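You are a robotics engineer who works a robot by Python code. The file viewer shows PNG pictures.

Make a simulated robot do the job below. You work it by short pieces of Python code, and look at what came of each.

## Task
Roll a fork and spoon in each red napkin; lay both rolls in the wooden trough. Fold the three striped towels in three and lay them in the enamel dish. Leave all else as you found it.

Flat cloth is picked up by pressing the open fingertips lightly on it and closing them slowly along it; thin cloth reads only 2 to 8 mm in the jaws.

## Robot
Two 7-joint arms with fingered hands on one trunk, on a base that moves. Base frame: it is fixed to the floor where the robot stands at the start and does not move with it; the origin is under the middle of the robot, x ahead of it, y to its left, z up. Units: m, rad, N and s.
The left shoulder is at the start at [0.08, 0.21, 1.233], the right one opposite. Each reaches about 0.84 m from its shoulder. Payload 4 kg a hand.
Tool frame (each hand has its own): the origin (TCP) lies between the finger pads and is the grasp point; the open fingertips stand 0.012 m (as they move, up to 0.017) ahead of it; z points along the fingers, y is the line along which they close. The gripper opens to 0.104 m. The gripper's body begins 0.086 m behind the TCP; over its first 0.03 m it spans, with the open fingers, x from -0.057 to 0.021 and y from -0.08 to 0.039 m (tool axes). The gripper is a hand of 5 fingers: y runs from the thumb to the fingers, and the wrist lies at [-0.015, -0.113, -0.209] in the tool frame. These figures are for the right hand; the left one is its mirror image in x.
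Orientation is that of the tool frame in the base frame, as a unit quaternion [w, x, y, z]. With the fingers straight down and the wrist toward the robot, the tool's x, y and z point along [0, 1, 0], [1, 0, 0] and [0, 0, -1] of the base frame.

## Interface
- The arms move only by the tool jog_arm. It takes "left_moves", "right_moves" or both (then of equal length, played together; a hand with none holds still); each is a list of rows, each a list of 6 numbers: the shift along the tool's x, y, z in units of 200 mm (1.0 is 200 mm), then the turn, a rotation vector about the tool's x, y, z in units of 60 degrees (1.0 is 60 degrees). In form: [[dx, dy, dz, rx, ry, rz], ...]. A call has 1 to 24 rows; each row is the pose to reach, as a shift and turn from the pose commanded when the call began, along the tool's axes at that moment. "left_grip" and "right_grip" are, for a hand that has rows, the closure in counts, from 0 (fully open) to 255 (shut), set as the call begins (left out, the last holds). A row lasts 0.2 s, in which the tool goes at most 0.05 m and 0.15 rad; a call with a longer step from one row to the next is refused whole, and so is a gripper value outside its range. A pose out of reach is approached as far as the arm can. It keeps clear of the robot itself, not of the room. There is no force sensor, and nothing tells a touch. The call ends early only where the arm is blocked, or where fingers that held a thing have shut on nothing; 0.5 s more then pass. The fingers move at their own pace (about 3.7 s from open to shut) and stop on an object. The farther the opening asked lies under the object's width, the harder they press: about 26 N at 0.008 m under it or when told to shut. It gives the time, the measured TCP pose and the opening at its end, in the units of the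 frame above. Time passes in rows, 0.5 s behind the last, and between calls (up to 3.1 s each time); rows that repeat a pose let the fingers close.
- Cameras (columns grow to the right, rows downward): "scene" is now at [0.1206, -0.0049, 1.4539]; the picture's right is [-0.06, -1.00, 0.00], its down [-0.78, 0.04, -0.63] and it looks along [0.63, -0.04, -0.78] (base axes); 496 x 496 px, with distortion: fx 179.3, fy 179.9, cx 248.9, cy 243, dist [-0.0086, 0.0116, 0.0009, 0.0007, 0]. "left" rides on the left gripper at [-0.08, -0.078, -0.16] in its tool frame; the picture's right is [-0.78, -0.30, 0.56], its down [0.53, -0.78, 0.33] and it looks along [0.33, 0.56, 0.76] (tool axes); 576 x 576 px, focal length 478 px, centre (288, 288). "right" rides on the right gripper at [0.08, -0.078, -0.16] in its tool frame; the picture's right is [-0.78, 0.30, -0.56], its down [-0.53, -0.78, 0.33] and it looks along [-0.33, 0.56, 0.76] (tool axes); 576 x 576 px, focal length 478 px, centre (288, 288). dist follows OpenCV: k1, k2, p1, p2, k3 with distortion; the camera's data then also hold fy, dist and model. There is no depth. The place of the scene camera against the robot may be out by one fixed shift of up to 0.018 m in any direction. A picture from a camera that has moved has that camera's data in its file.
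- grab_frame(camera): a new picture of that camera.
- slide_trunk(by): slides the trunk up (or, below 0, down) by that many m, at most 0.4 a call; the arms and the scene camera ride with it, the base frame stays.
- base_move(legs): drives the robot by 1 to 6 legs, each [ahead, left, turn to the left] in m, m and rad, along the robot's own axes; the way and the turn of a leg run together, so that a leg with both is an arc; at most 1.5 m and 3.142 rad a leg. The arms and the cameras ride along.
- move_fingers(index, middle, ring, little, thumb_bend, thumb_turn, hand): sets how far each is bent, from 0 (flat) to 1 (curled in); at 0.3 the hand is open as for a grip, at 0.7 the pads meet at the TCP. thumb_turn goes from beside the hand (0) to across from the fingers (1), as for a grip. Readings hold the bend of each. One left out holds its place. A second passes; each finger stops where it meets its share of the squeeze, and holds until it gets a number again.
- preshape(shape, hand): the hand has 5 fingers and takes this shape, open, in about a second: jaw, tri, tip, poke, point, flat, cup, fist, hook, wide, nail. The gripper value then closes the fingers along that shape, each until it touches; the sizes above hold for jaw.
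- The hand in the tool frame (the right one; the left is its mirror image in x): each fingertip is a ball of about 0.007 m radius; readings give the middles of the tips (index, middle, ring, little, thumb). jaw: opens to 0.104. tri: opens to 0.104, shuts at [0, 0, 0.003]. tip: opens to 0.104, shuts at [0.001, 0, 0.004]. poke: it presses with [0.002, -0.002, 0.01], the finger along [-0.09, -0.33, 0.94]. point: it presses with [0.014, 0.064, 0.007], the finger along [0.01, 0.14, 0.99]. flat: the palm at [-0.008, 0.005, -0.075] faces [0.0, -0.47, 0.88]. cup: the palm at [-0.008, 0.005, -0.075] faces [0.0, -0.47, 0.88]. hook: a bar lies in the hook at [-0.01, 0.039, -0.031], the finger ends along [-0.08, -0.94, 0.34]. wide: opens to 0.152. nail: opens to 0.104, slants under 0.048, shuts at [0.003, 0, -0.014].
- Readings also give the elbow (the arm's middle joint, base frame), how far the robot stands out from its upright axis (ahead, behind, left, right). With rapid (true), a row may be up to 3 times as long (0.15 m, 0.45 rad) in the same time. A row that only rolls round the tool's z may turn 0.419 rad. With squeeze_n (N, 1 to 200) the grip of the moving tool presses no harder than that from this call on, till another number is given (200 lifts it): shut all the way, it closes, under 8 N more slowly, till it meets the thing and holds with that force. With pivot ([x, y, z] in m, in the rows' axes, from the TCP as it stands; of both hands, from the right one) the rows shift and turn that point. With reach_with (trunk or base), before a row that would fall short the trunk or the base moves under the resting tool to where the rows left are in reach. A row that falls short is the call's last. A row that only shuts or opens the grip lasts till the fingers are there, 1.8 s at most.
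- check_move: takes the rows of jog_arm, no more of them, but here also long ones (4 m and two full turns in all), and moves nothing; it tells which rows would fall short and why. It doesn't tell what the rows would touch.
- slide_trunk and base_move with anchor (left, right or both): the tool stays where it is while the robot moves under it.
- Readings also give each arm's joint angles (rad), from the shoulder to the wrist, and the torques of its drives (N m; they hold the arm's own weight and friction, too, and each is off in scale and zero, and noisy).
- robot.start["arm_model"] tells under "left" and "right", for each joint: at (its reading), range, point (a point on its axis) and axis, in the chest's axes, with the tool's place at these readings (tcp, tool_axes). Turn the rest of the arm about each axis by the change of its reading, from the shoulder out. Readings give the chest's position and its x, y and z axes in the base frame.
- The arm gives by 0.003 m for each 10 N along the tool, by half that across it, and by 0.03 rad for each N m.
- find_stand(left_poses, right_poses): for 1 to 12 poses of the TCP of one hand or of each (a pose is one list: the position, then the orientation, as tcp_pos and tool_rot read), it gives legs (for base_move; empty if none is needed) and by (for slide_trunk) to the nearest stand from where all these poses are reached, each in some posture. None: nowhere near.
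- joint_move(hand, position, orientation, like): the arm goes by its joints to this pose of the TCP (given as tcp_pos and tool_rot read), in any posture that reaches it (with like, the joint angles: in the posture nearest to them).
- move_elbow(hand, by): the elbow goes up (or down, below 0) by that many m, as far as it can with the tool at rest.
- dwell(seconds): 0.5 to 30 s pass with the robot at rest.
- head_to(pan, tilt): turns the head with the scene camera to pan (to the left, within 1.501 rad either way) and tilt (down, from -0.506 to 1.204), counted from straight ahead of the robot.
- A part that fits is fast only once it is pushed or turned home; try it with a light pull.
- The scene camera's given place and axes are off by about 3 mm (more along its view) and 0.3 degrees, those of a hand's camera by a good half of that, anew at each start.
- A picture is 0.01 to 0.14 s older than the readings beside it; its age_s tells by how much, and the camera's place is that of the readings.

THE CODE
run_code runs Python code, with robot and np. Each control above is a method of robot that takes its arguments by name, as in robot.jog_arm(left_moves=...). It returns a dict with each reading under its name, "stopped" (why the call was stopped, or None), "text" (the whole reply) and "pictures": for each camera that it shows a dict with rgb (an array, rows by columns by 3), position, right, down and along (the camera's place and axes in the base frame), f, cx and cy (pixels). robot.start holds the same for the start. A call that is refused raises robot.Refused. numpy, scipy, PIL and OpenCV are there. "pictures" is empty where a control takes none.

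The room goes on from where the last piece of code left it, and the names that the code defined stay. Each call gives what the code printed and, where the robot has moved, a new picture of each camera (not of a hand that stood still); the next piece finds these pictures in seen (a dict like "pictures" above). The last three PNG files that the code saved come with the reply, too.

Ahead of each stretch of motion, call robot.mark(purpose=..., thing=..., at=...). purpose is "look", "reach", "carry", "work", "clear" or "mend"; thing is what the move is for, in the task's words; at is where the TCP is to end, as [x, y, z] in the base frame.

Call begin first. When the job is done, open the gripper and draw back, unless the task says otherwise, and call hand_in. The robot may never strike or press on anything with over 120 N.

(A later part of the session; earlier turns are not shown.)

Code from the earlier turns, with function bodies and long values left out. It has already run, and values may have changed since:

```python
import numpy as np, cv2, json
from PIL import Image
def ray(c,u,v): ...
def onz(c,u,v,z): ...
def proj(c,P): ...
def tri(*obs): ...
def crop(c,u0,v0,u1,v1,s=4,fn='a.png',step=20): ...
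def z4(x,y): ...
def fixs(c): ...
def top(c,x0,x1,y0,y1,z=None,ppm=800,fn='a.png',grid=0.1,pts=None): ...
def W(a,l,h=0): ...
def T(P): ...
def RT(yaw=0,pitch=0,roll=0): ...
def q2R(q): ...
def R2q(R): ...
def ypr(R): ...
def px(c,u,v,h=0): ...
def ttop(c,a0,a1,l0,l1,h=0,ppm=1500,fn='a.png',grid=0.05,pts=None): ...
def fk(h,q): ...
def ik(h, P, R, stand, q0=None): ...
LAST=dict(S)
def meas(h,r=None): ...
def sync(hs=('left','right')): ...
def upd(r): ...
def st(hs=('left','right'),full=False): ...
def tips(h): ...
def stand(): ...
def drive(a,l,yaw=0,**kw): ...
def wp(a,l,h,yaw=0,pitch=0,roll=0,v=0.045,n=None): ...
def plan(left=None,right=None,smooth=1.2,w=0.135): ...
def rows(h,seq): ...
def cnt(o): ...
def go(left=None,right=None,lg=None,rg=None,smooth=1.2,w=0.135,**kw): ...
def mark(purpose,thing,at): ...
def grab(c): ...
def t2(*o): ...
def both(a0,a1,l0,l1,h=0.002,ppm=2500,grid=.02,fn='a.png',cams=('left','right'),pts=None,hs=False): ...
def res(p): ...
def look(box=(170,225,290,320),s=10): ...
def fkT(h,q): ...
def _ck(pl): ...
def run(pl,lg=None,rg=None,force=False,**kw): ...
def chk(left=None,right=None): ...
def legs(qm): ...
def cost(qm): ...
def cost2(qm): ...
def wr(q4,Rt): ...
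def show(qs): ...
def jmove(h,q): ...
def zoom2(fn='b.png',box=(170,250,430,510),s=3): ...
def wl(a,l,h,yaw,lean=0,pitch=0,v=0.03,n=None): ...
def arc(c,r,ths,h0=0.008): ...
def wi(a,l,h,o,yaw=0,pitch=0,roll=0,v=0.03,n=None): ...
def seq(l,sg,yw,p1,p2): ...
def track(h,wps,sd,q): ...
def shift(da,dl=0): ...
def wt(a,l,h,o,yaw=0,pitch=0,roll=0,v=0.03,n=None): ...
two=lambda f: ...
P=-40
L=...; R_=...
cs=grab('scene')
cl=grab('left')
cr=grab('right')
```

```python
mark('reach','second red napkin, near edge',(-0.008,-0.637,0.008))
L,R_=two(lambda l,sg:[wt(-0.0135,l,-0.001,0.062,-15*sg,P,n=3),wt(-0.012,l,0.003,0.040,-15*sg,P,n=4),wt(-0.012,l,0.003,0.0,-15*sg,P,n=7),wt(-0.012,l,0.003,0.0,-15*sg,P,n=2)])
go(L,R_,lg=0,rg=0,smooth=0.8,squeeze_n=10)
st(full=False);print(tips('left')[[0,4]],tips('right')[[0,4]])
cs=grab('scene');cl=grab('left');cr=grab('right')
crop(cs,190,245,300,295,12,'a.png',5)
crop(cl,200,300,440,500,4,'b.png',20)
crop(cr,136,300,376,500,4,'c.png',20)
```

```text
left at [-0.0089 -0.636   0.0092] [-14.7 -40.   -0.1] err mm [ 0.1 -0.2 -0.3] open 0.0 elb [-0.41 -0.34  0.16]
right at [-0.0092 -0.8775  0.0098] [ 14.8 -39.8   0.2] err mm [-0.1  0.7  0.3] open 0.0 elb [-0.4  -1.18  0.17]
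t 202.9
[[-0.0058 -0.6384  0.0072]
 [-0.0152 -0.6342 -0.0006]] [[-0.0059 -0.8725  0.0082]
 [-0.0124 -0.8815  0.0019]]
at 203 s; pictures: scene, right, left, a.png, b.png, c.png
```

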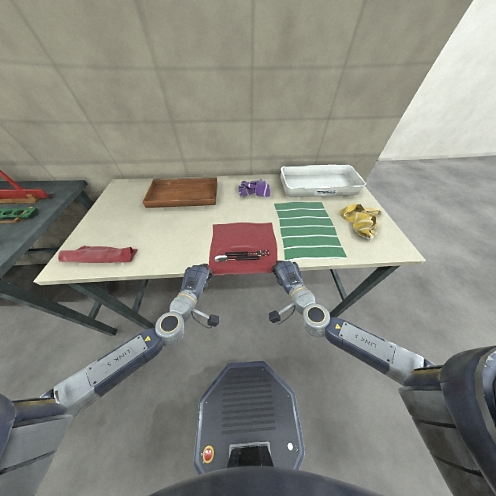

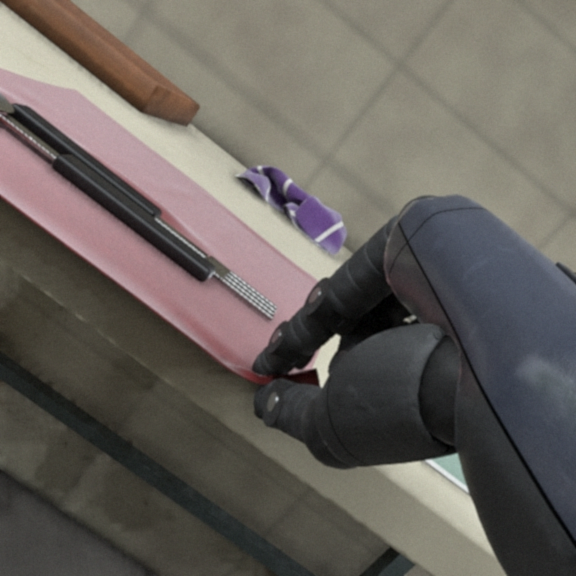

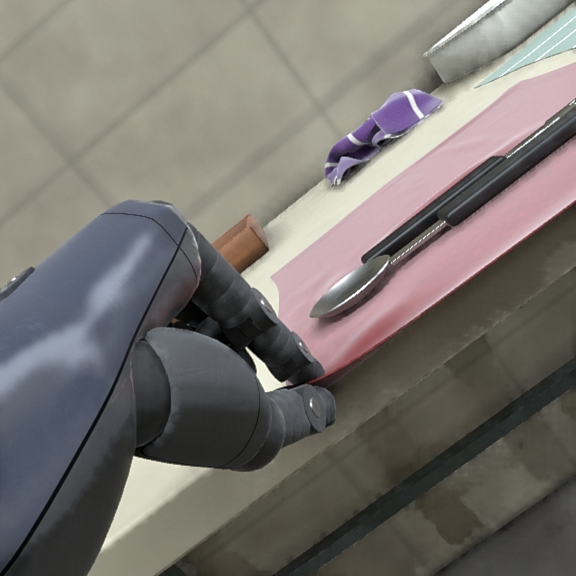

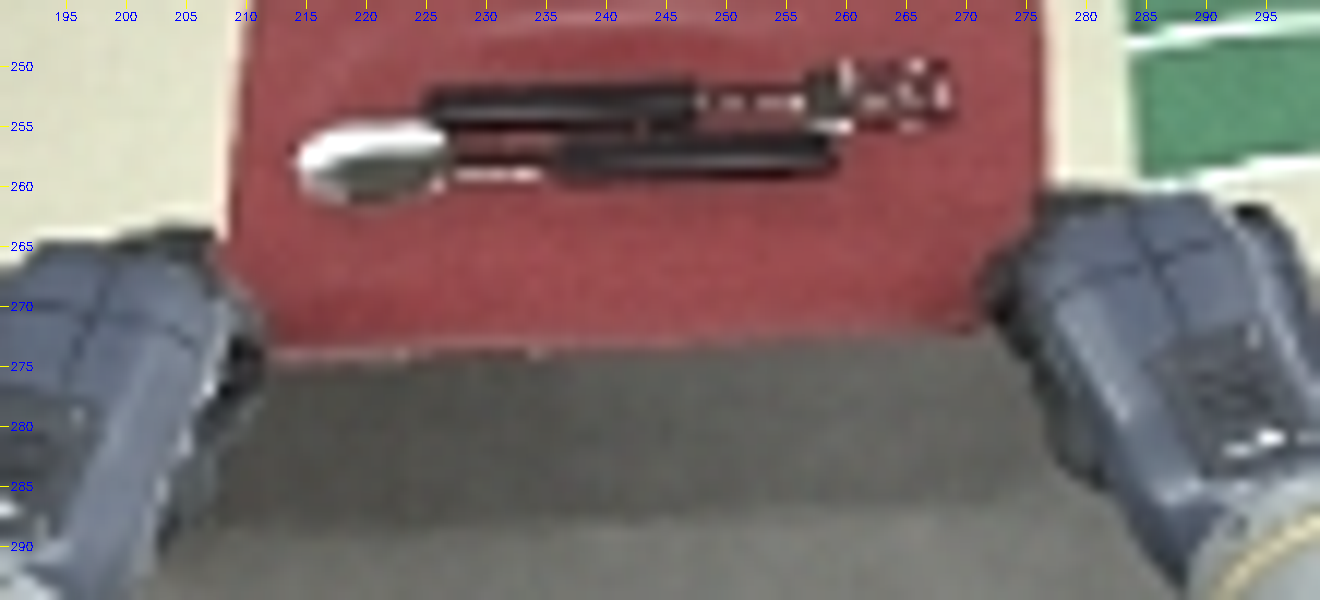

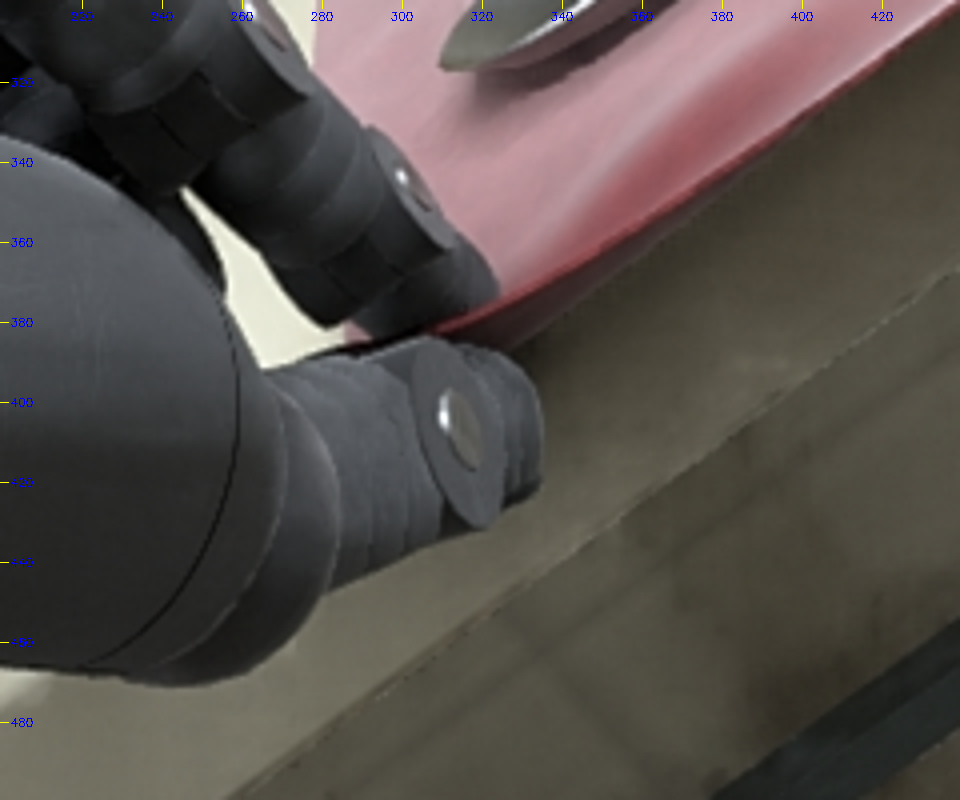

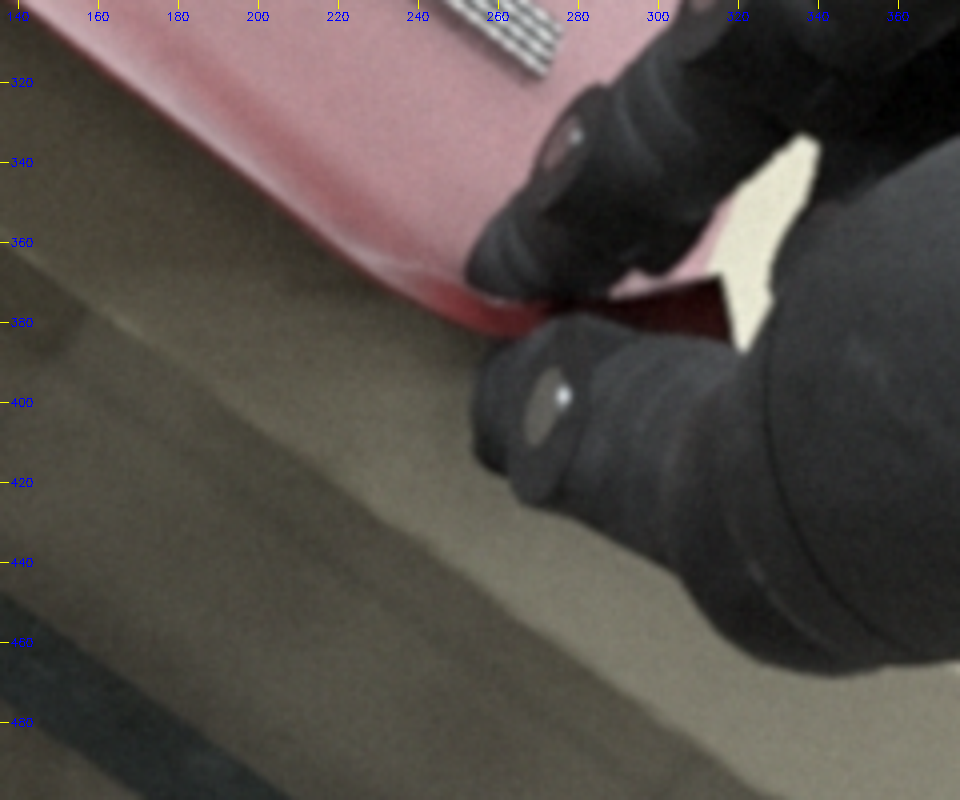

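```python
two=lambda f:(f(-0.636,1),f(-0.878,-1))
for yw in (15,8,0):
    L,R_=two(lambda l,sg:[wp(-0.003,l,0.028,-15*sg,-30,v=0.02),wp(0.015,l,0.047,-12*sg,-12,v=0.02),wp(0.04,l,0.056,-yw*sg,5,v=0.02),wp(0.066,l,0.048,-yw*sg,22,v=0.02),wp(0.086,l,0.032,-yw*sg,33,v=0.015),wp(0.092,l,0.023,-yw*sg,36,v=0.012)])
    chk(L,R_)
    for h,w_ in (('left',L[-1]),('right',R_[-1])): print(ik(h,w_['p'],w_['R'],stand(),LAST[h+'_joint angles']))
```

```text
12 rows: every row is in reach
(array([ 0.1764,  1.1654, -1.1278,  0.728 ,  0.9778, -1.5232,  0.2073]), np.float64(0.00040361051963351964))
(array([ 0.1888,  1.1663, -1.1366,  0.7333,  0.9846, -1.522 ,  0.2025]), np.float64(0.0004034420022124074))
12 rows: every row is in reach
(array([ 0.1895,  1.1607, -1.1267,  0.7407,  0.9719, -1.5278,  0.3268]), np.float64(0.00039005032485184575))
(array([ 0.2017,  1.1617, -1.1353,  0.7457,  0.9786, -1.5265,  0.3217]), np.float64(0.000390137014869404))
13 rows: every row is in reach
(array([ 0.2059,  1.1544, -1.1266,  0.7591,  0.9652, -1.5342,  0.4653]), np.float64(0.0003734507333551492))
(array([ 0.218 ,  1.1556, -1.1352,  0.7637,  0.972 , -1.5328,  0.4601]), np.float64(0.00037372199375590583))
at 203 s; pictures: scene
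```

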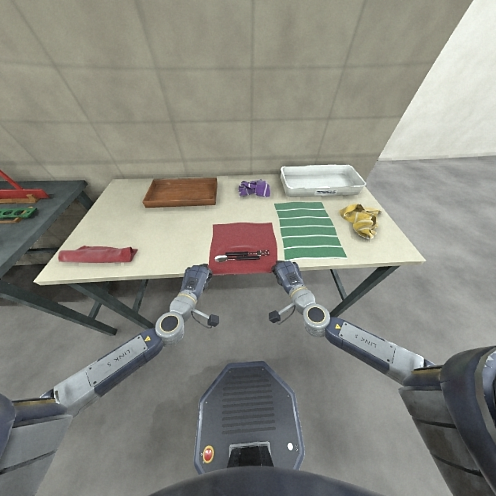

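```python
mark('work','second red napkin, first turn over fork and spoon',(0.092,-0.636,0.023))
yw=10
L,R_=two(lambda l,sg:[wp(-0.003,l,0.028,-15*sg,-30,v=0.02),wp(0.015,l,0.047,-12*sg,-12,v=0.02),wp(0.04,l,0.056,-yw*sg,5,v=0.02),wp(0.066,l,0.048,-yw*sg,22,v=0.02),wp(0.086,l,0.032,-yw*sg,33,v=0.015),wp(0.092,l,0.023,-yw*sg,36,v=0.012)])
go(L,R_)
st(full=False);print(tips('left')[[0,4]],tips('right')[[0,4]])
both(-0.02,0.2,-0.92,-0.6,0.008,2500,0.02,'a.png')
crop(grab('scene'),190,215,300,285,10,'c.png',5)
```

```text
left at [ 0.092  -0.6369  0.0231] [-10.1  35.9  -0.3] err mm [ 0.  -0.9  0.1] open 0.0 elb [-0.12 -0.45  0.31]
right at [ 0.092  -0.8777  0.0234] [10.1 35.9  0.2] err mm [-0.   0.3  0.4] open 0.0 elb [-0.12 -1.06  0.32]
t 205.8
[[ 0.093  -0.6396  0.017 ]
 [ 0.082  -0.6355  0.0255]] [[ 0.0909 -0.8738  0.0187]
 [ 0.0853 -0.8817  0.025 ]]
at 206 s; pictures: scene, right, left, a.png, c.png
```

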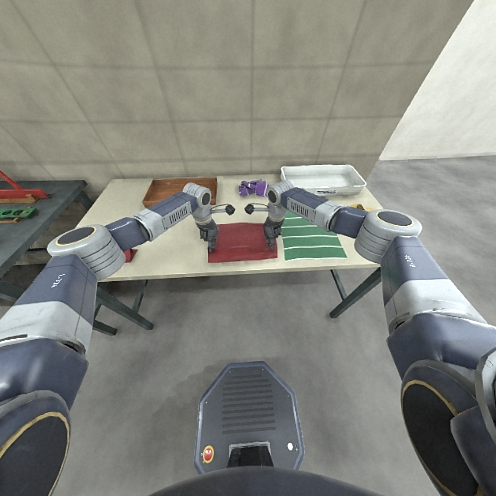

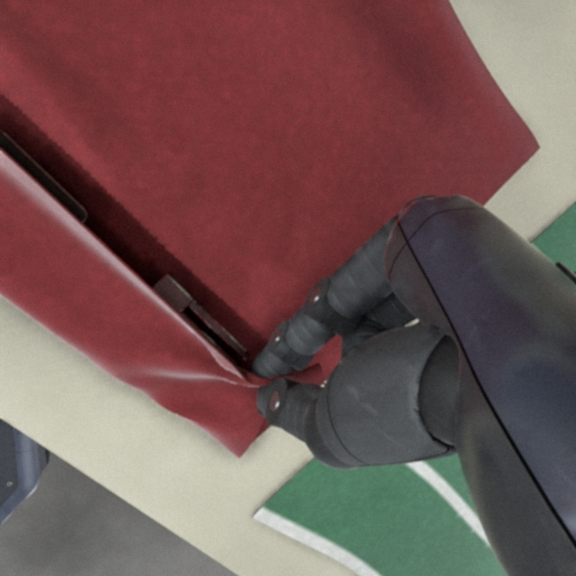

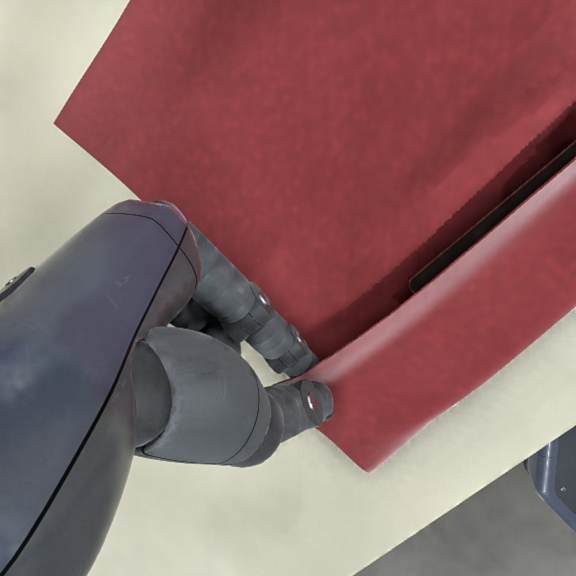

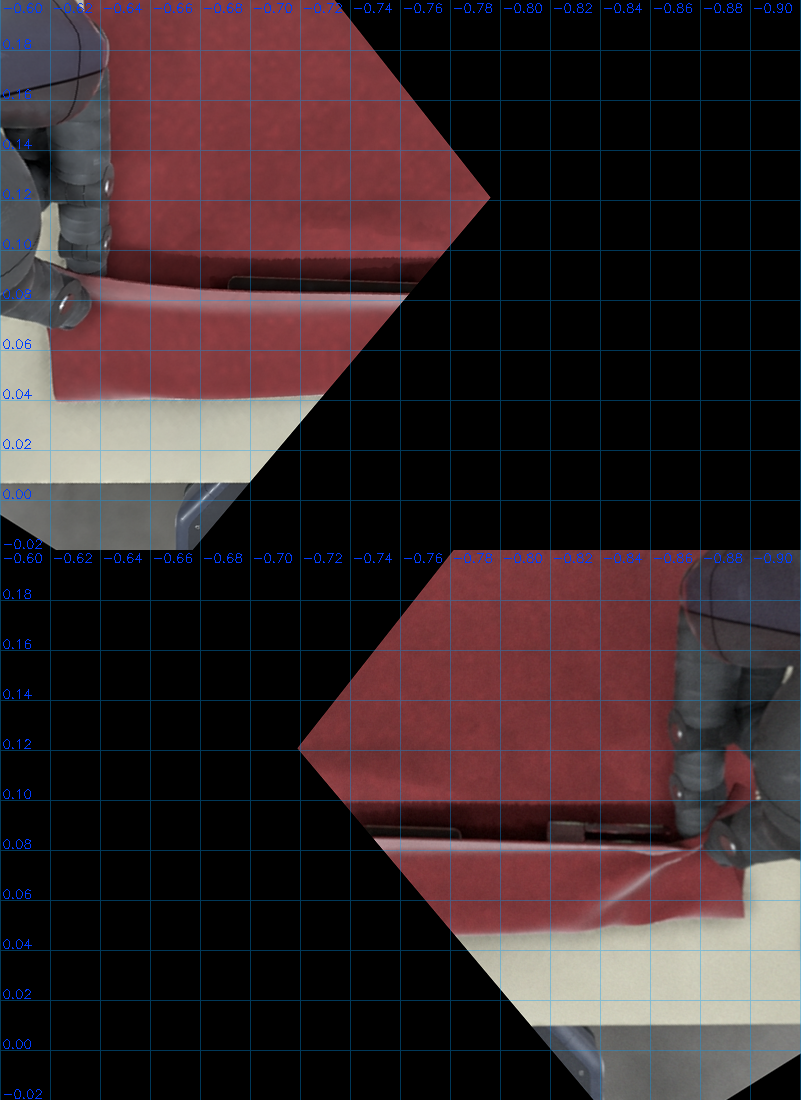

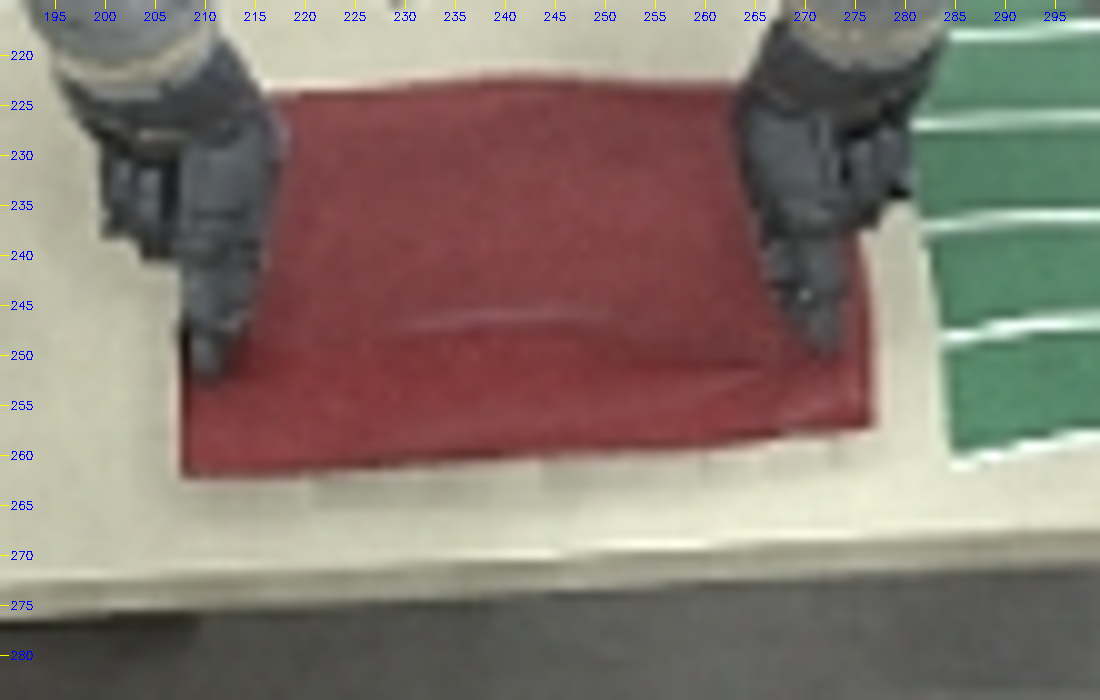

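```python
mark('work','second red napkin, first turn over fork and spoon',(0.115,-0.636,0.015))
two=lambda f:(f(-0.6355,1),f(-0.881,-1))
L,R_=two(lambda l,sg:[wt(0.090,l,0.0205,0.0,-10*sg,36,v=0.006)])
go(L,R_,smooth=0.6)
L,R_=two(lambda l,sg:[wt(0.092,l,0.017,0.008,-10*sg,20,n=2.5),wt(0.094,l,0.013,0.026,-10*sg,3,n=3),wt(0.094,l,0.0115,0.034,-10*sg,0,n=2)])
go(L,R_,lg=0.034,rg=0.034,smooth=0.6)
mark('clear','second red napkin',(0.13,-0.62,0.07))
L,R_=two(lambda l,sg:[wt(0.096,l+0.002*sg,0.03,0.034,-10*sg,0,v=0.015),wp(0.125,l+0.012*sg,0.075,-15*sg,0,v=0.03)])
go(L,R_,smooth=0.8)
st(full=False)
both(-0.02,0.3,-0.92,-0.6,0.008,2000,0.02,'a.png',hs=True)
crop(grab('scene'),190,215,300,285,10,'c.png',5)
```

```text
left at [ 0.1249 -0.6232  0.0753] [-15.    0.1   0.1] err mm [-0.1  0.3  0.3] open 0.0323 elb [-0.18 -0.35  0.31]
right at [ 0.1255 -0.8932  0.0754] [15.  -0.1  0.1] err mm [ 0.5 -0.2  0.4] open 0.0315 elb [-0.18 -1.16  0.34]
t 210.1
at 210 s; pictures: scene, right, left, a.png, c.png
```

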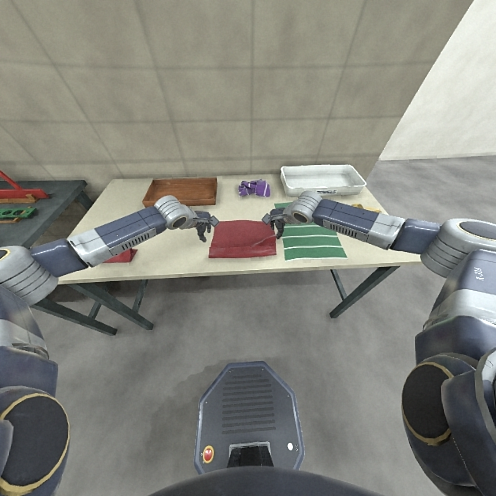

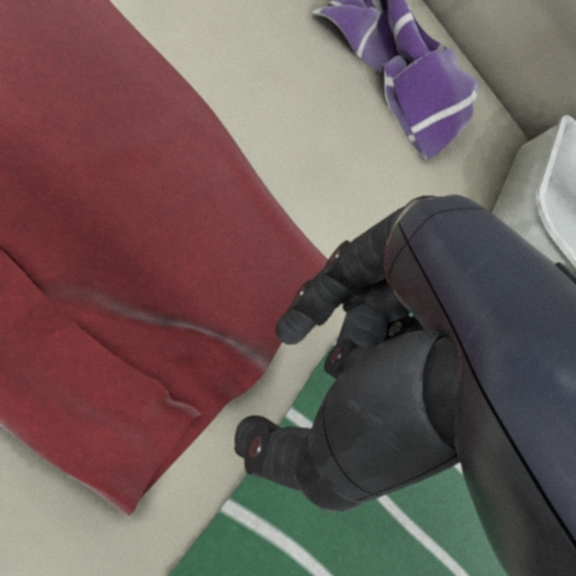

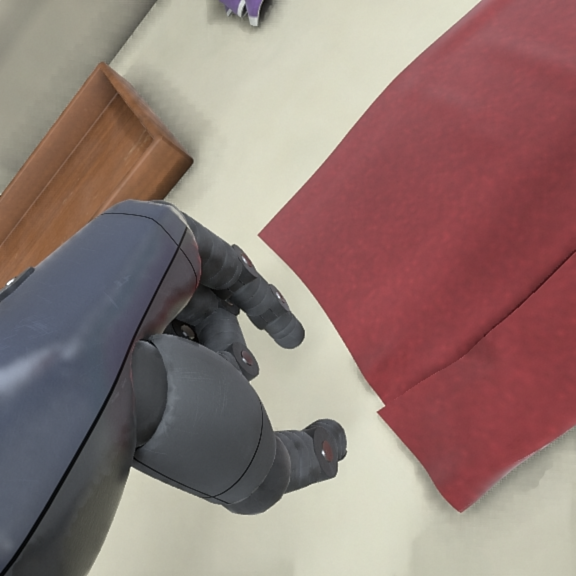

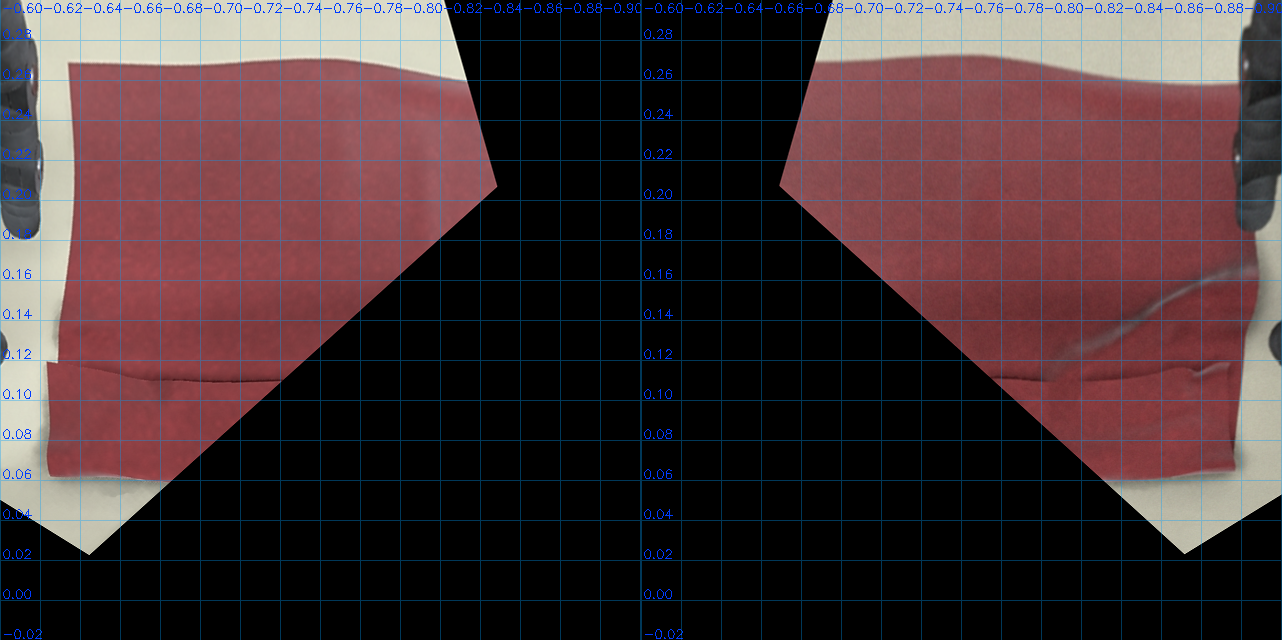

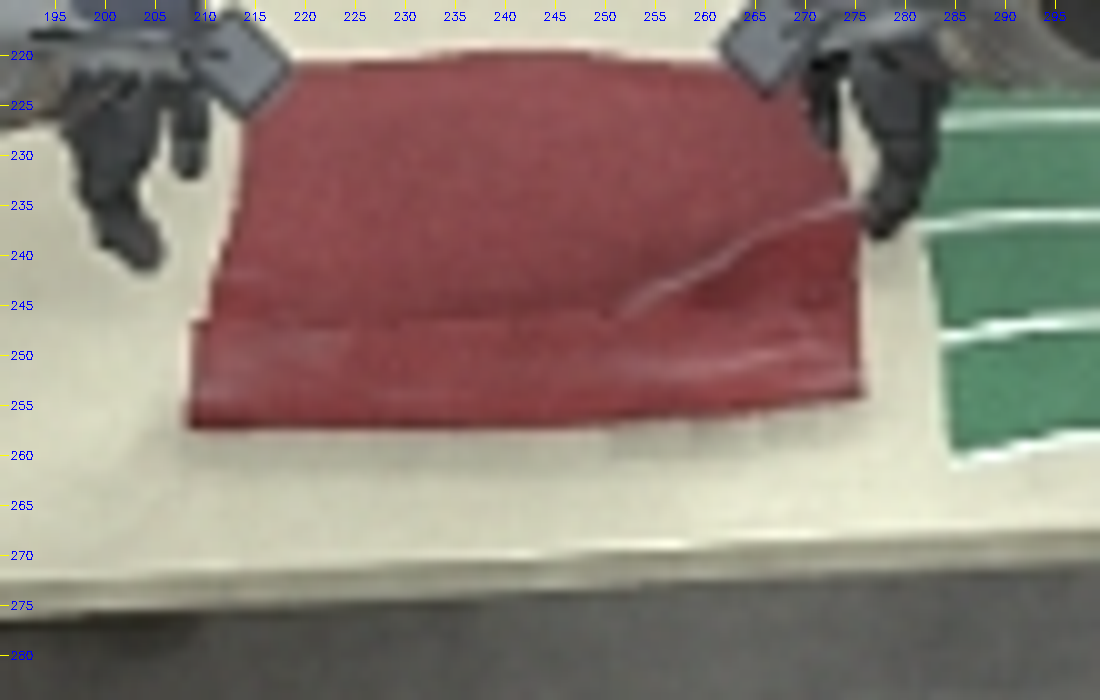

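```python
both(0.02,0.32,-0.92,-0.6,0.0015,2000,0.02,'a.png',hs=True)
print(stand())
two=lambda f:(f(-0.648,1),f(-0.874,-1))
for a in (0.245,0.235):
    L,R_=two(lambda l,sg:[wp(a,l,0.03,-5*sg,-0.8),wp(a,l,0.007,-5*sg,-0.8)])
    chk(L,R_)
    for h,w_ in (('left',L[-1]),('right',R_[-1])): print(ik(h,w_['p'],w_['R'],stand(),LAST[h+'_joint angles']))
```

```text
[-0.4766 -0.7546  1.2334  0.    ]
5 rows: every row is in reach
(array([ 0.1685,  1.2501, -1.5719,  0.6001,  1.0425, -0.7124,  0.5619]), np.float64(0.00015354905157900095))
(array([ 0.1981,  1.2753, -1.6568,  0.6144,  1.1212, -0.6846,  0.5583]), np.float64(0.0001564230336782107))
5 rows: every row is in reach
(array([ 0.21  ,  1.2478, -1.5947,  0.6831,  1.0015, -0.7285,  0.6245]), np.float64(0.0001170952259845845))
(array([ 0.2384,  1.278 , -1.682 ,  0.6963,  1.0797, -0.696 ,  0.6252]), np.float64(0.00011935326758804231))
at 210 s; pictures: scene, a.png
```

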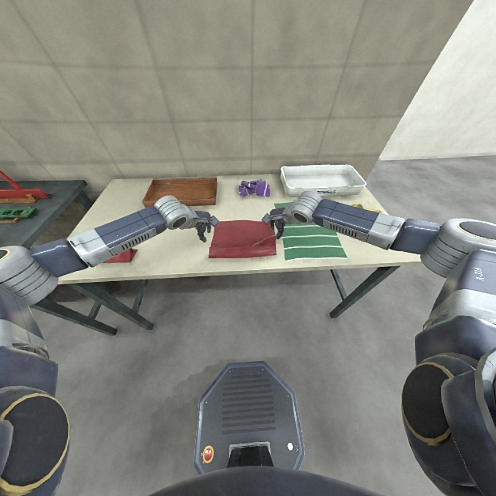

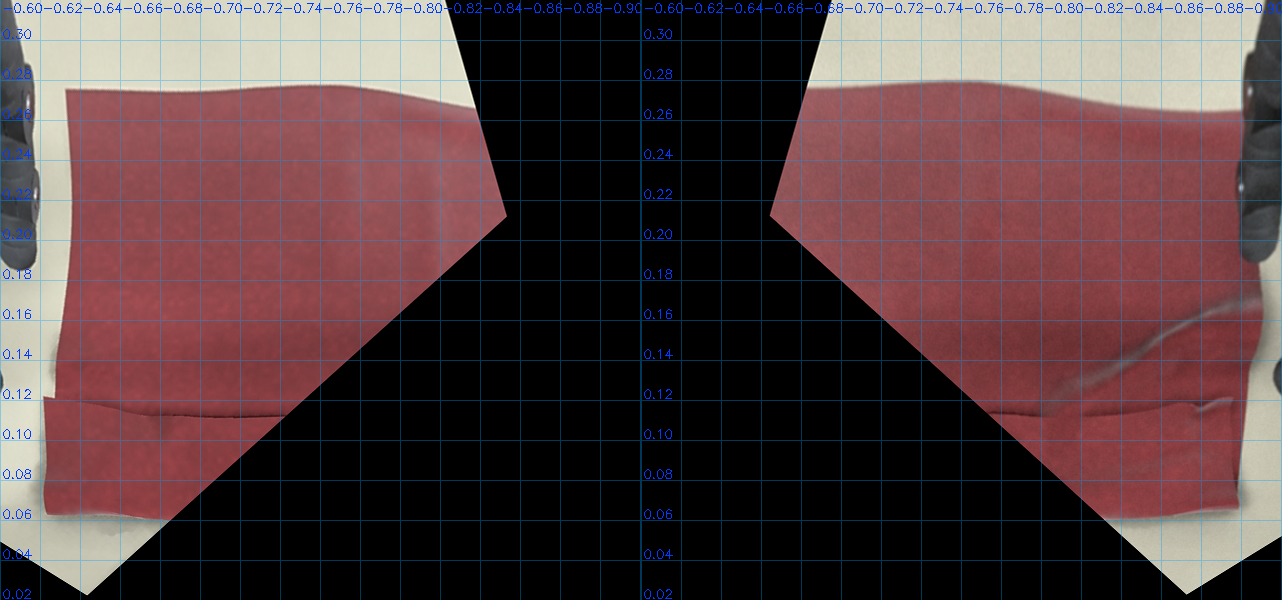

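```python
mark('reach','second red napkin, far edge',(0.24,-0.652,0.007))
sync()
def two2(f): return f(0.2405,-0.652,1),f(0.2305,-0.878,-1)
L,R_=two2(lambda a,l,sg:[wp(a-0.02,l,0.05,-5*sg,-0.8,v=0.04),wp(a,l,0.024,-5*sg,-0.8,v=0.02),wp(a,l,0.007,-5*sg,-0.8,v=0.008)])
go(L,R_,lg=0.052,rg=0.052)
st();print(tips('left')[[0,4]],tips('right')[[0,4]])
both(0.1,0.32,-0.92,-0.6,0.0015,2000,0.02,'a.png',hs=True)
```

```text
left at [ 0.2412 -0.6522  0.0112] [-4.8 -0.7 -0.1] err mm [ 0.7 -0.2  4.2] open 0.051 elb [-0.12 -0.47  0.29]
right at [ 0.2305 -0.8778  0.0112] [ 5.2 -0.7  0.1] err mm [-0.   0.2  4.2] open 0.0505 elb [-0.13 -1.06  0.3 ]
t 212.2
[[ 0.2745 -0.6555  0.0073]
 [ 0.2087 -0.6494  0.0086]] [[ 0.2634 -0.8752  0.008 ]
 [ 0.1978 -0.8807  0.0072]]
at 212 s; pictures: scene, right, left, a.png
```

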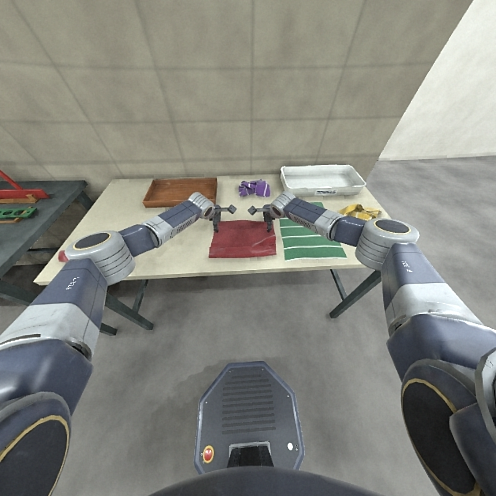

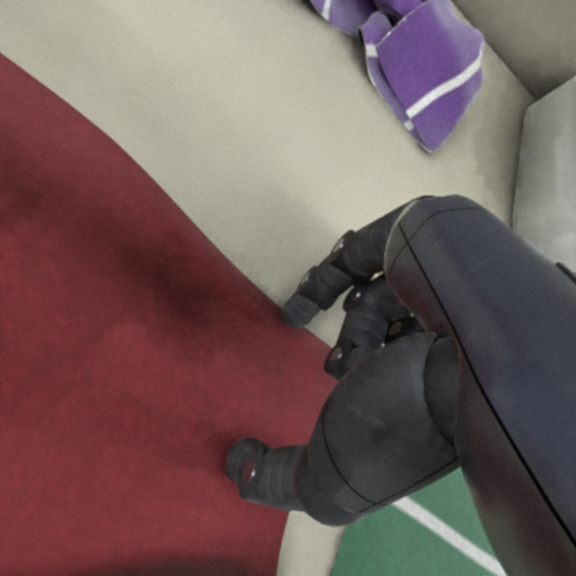

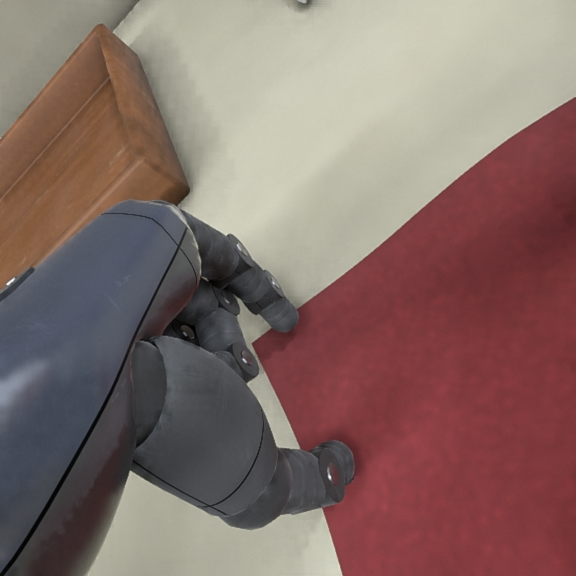

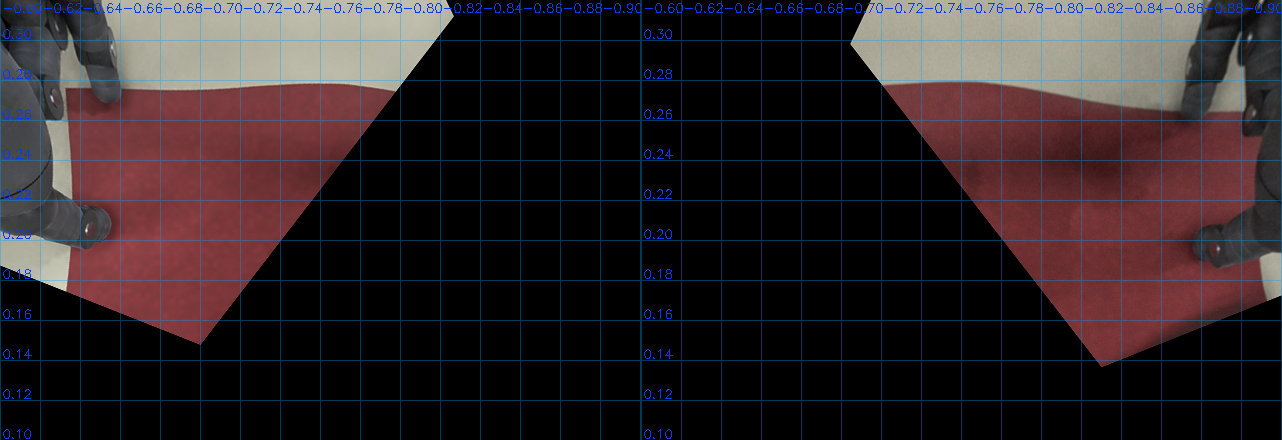

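```python
L,R_=two2(lambda a,l,sg:[wp(a,l,0.007,-5*sg,-0.8,n=10)])
go(L,R_,lg=0,rg=0,smooth=0.01,squeeze_n=10)
mark('work','second red napkin, tail over the bundle',(0.225,-0.652,0.045))
L,R_=two2(lambda a,l,sg:[wp(a-0.002,l,0.022,-5*sg,-0.8,v=0.012),wp(a-0.012,l,0.048,-5*sg,3,v=0.02)])
go(L,R_,smooth=0.8)
st();print(tips('left')[[0,4]],tips('right')[[0,4]])
both(0.02,0.32,-0.92,-0.6,0.005,2000,0.02,'a.png',hs=True)
crop(grab('scene'),190,205,300,275,10,'c.png',5)
```

```text
left at [ 0.229  -0.6516  0.0477] [-4.8  3.  -0. ] err mm [ 0.5  0.4 -0.3] open 0.0005 elb [-0.12 -0.46  0.31]
right at [ 0.218  -0.8779  0.0474] [5.  3.1 0.2] err mm [-0.5  0.1 -0.6] open 0.0 elb [-0.12 -1.08  0.32]
t 218.2
[[ 0.2241 -0.6539  0.0469]
 [ 0.2115 -0.6508  0.0464]] [[ 0.2189 -0.8761  0.0449]
 [ 0.2062 -0.8791  0.0444]]
at 218 s; pictures: scene, right, left, a.png, c.png
```

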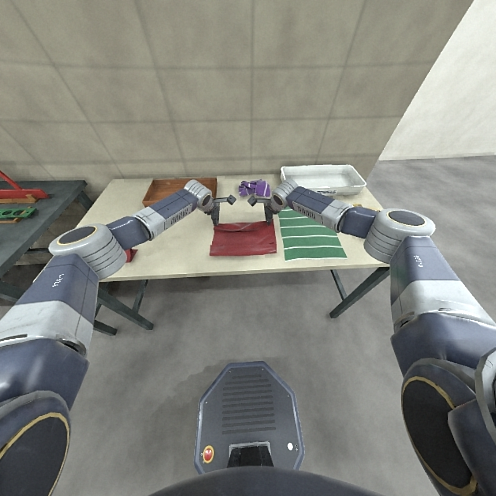

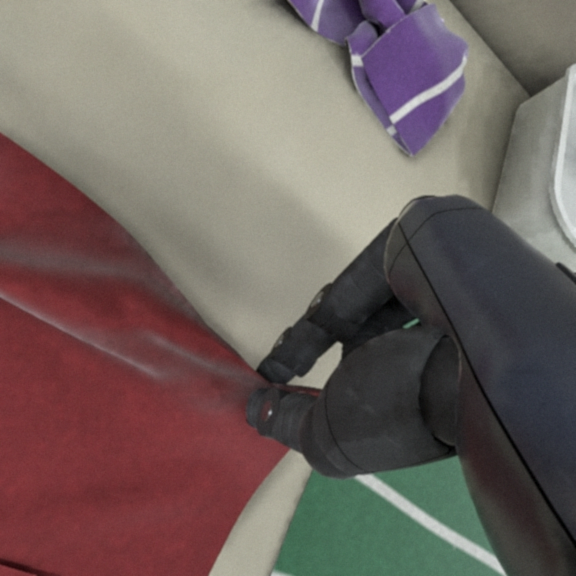

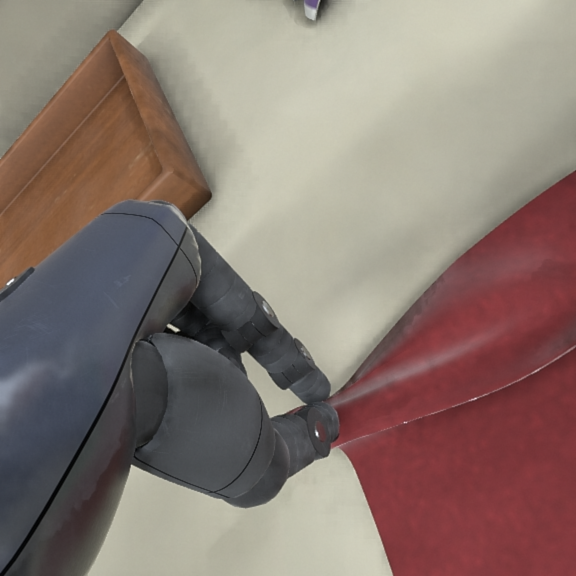

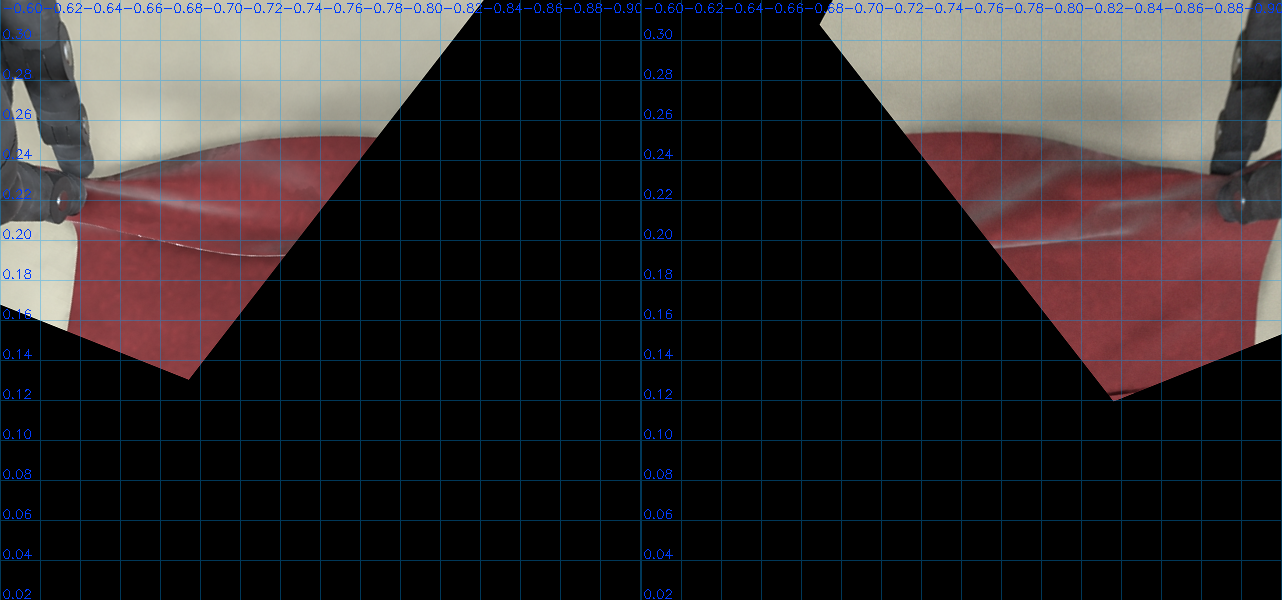

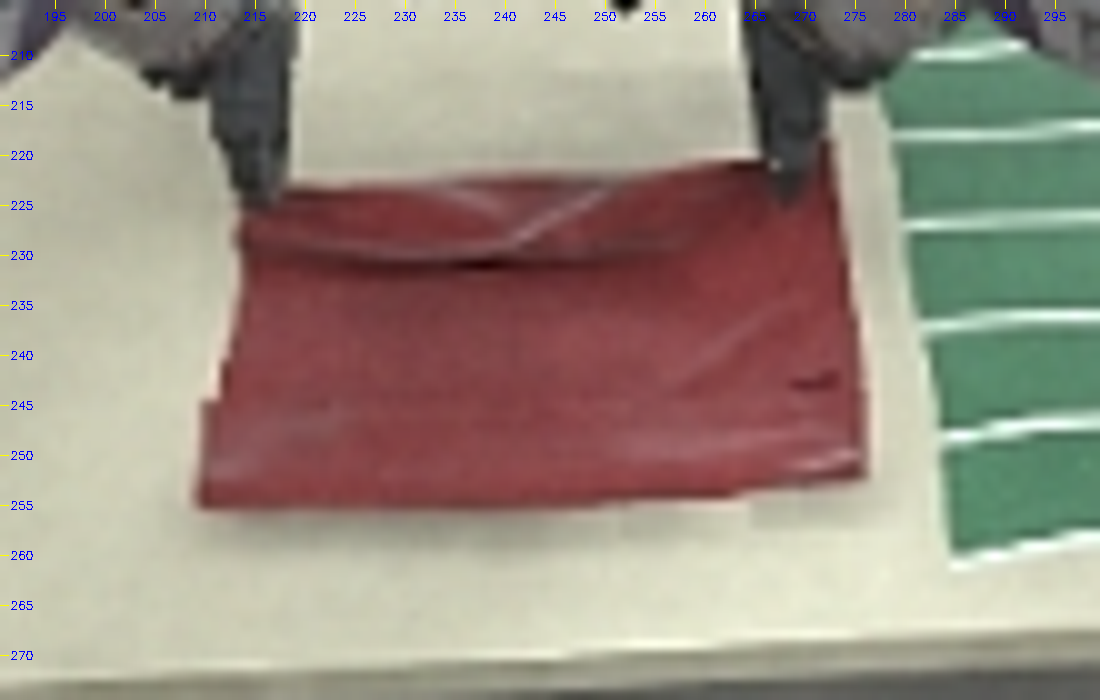

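```python
mark('work','second red napkin, tail over the bundle',(0.13,-0.65,0.125))
L,R_=two2(lambda a,l,sg:[wp(a-0.035,l+0.001*sg,0.09,-5*sg,3,v=0.03),wp(a-0.07,l+0.002*sg,0.116,-5*sg,0,v=0.03),wp(a-0.105,l+0.002*sg,0.124,-5*sg,-4,v=0.03)])
go(L,R_)
st()
cs=grab('scene');crop(cs,190,195,300,275,10,'c.png',5)
Image.fromarray(np.hstack([grab('left')['rgb'],grab('right')['rgb']])).save('b.png')
print(px(cs,240,255,0.004))
```

```text
left at [ 0.1357 -0.6497  0.1239] [-5.  -4.  -0.4] err mm [ 0.2  0.3 -0.1] open 0.0005 elb [-0.16 -0.37  0.34]
right at [ 0.1257 -0.8801  0.1237] [ 5.  -3.9 -0.2] err mm [ 0.2 -0.1 -0.3] open 0.0 elb [-0.17 -1.16  0.36]
t 220.0
[ 0.0715 -0.7514  0.004 ]
at 220 s; pictures: scene, right, left, c.png, b.png
```

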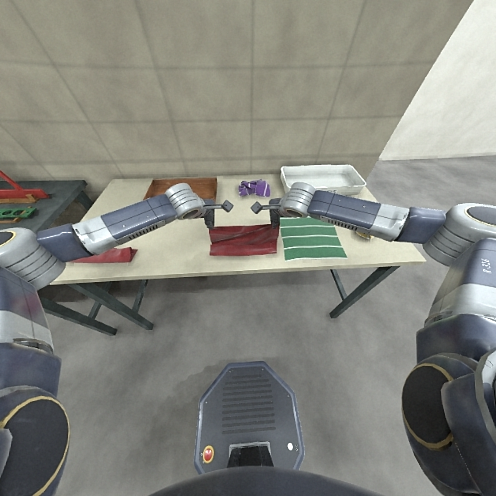

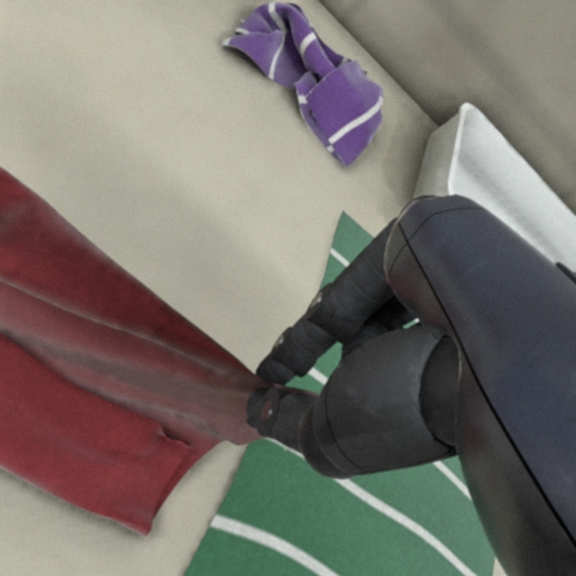

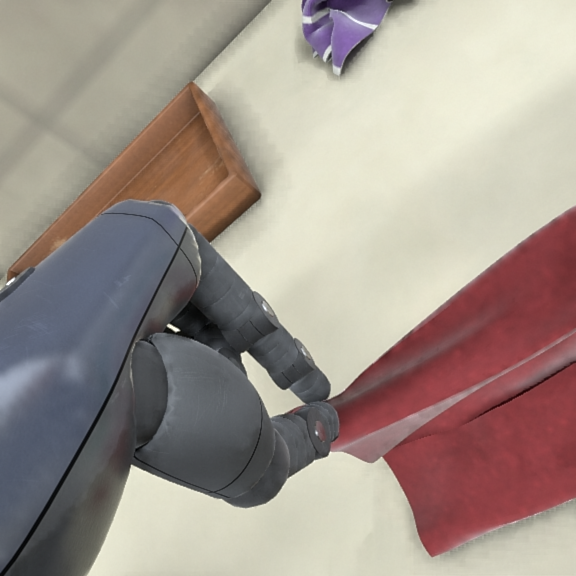

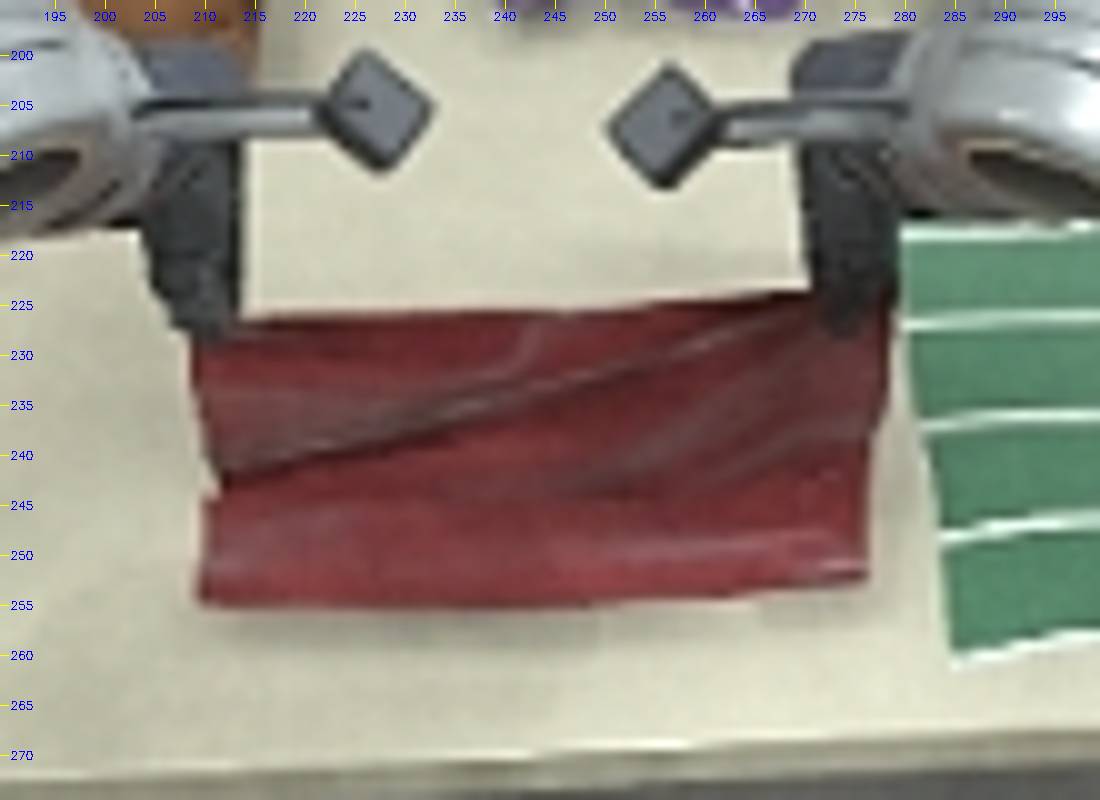

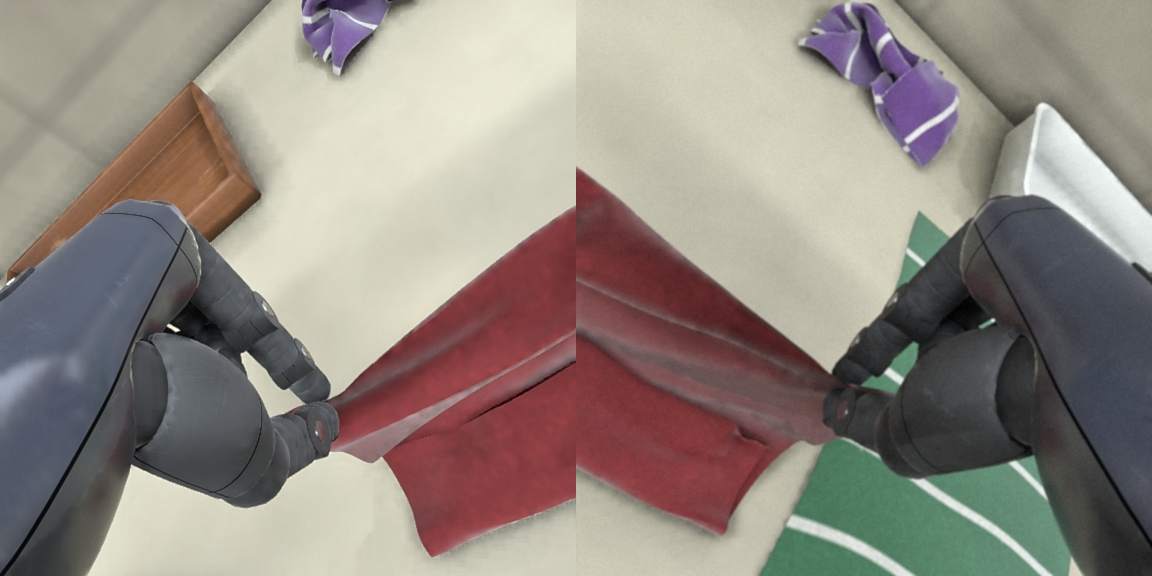

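```python
mark('work','second red napkin, tail over the bundle',(-0.005,-0.65,0.03))
def two3(f): return f(-0.008,-0.648,1),f(0.004,-0.881,-1)
L,R_=two3(lambda d,l,sg:[wp(0.088+d*0.3,l,0.128-d*0.7,-6*sg,-10,v=0.03),wp(0.042+d*0.7,l,0.102-d*0.5,-8*sg,-18,v=0.03),wp(0.012+d,l,0.062,-10*sg,-26,v=0.03),wp(0.0+d,l,0.028,-12*sg,-30,v=0.02)])
go(L,R_)
st()
cs=grab('scene');crop(cs,190,225,300,295,10,'c.png',5)
both(-0.04,0.2,-0.92,-0.6,0.01,2000,0.02,'a.png',hs=True)
```

```text
left at [-0.0081 -0.6484  0.0272] [-11.9 -30.1  -0.2] err mm [-0.1 -0.4 -0.8] open 0.0005 elb [-0.29 -0.31  0.22]
right at [ 0.0033 -0.8805  0.0279] [ 12.2 -29.8  -0.2] err mm [-0.7  0.5 -0.1] open 0.0 elb [-0.31 -1.21  0.23]
t 222.6
at 223 s; pictures: scene, right, left, c.png, a.png
```

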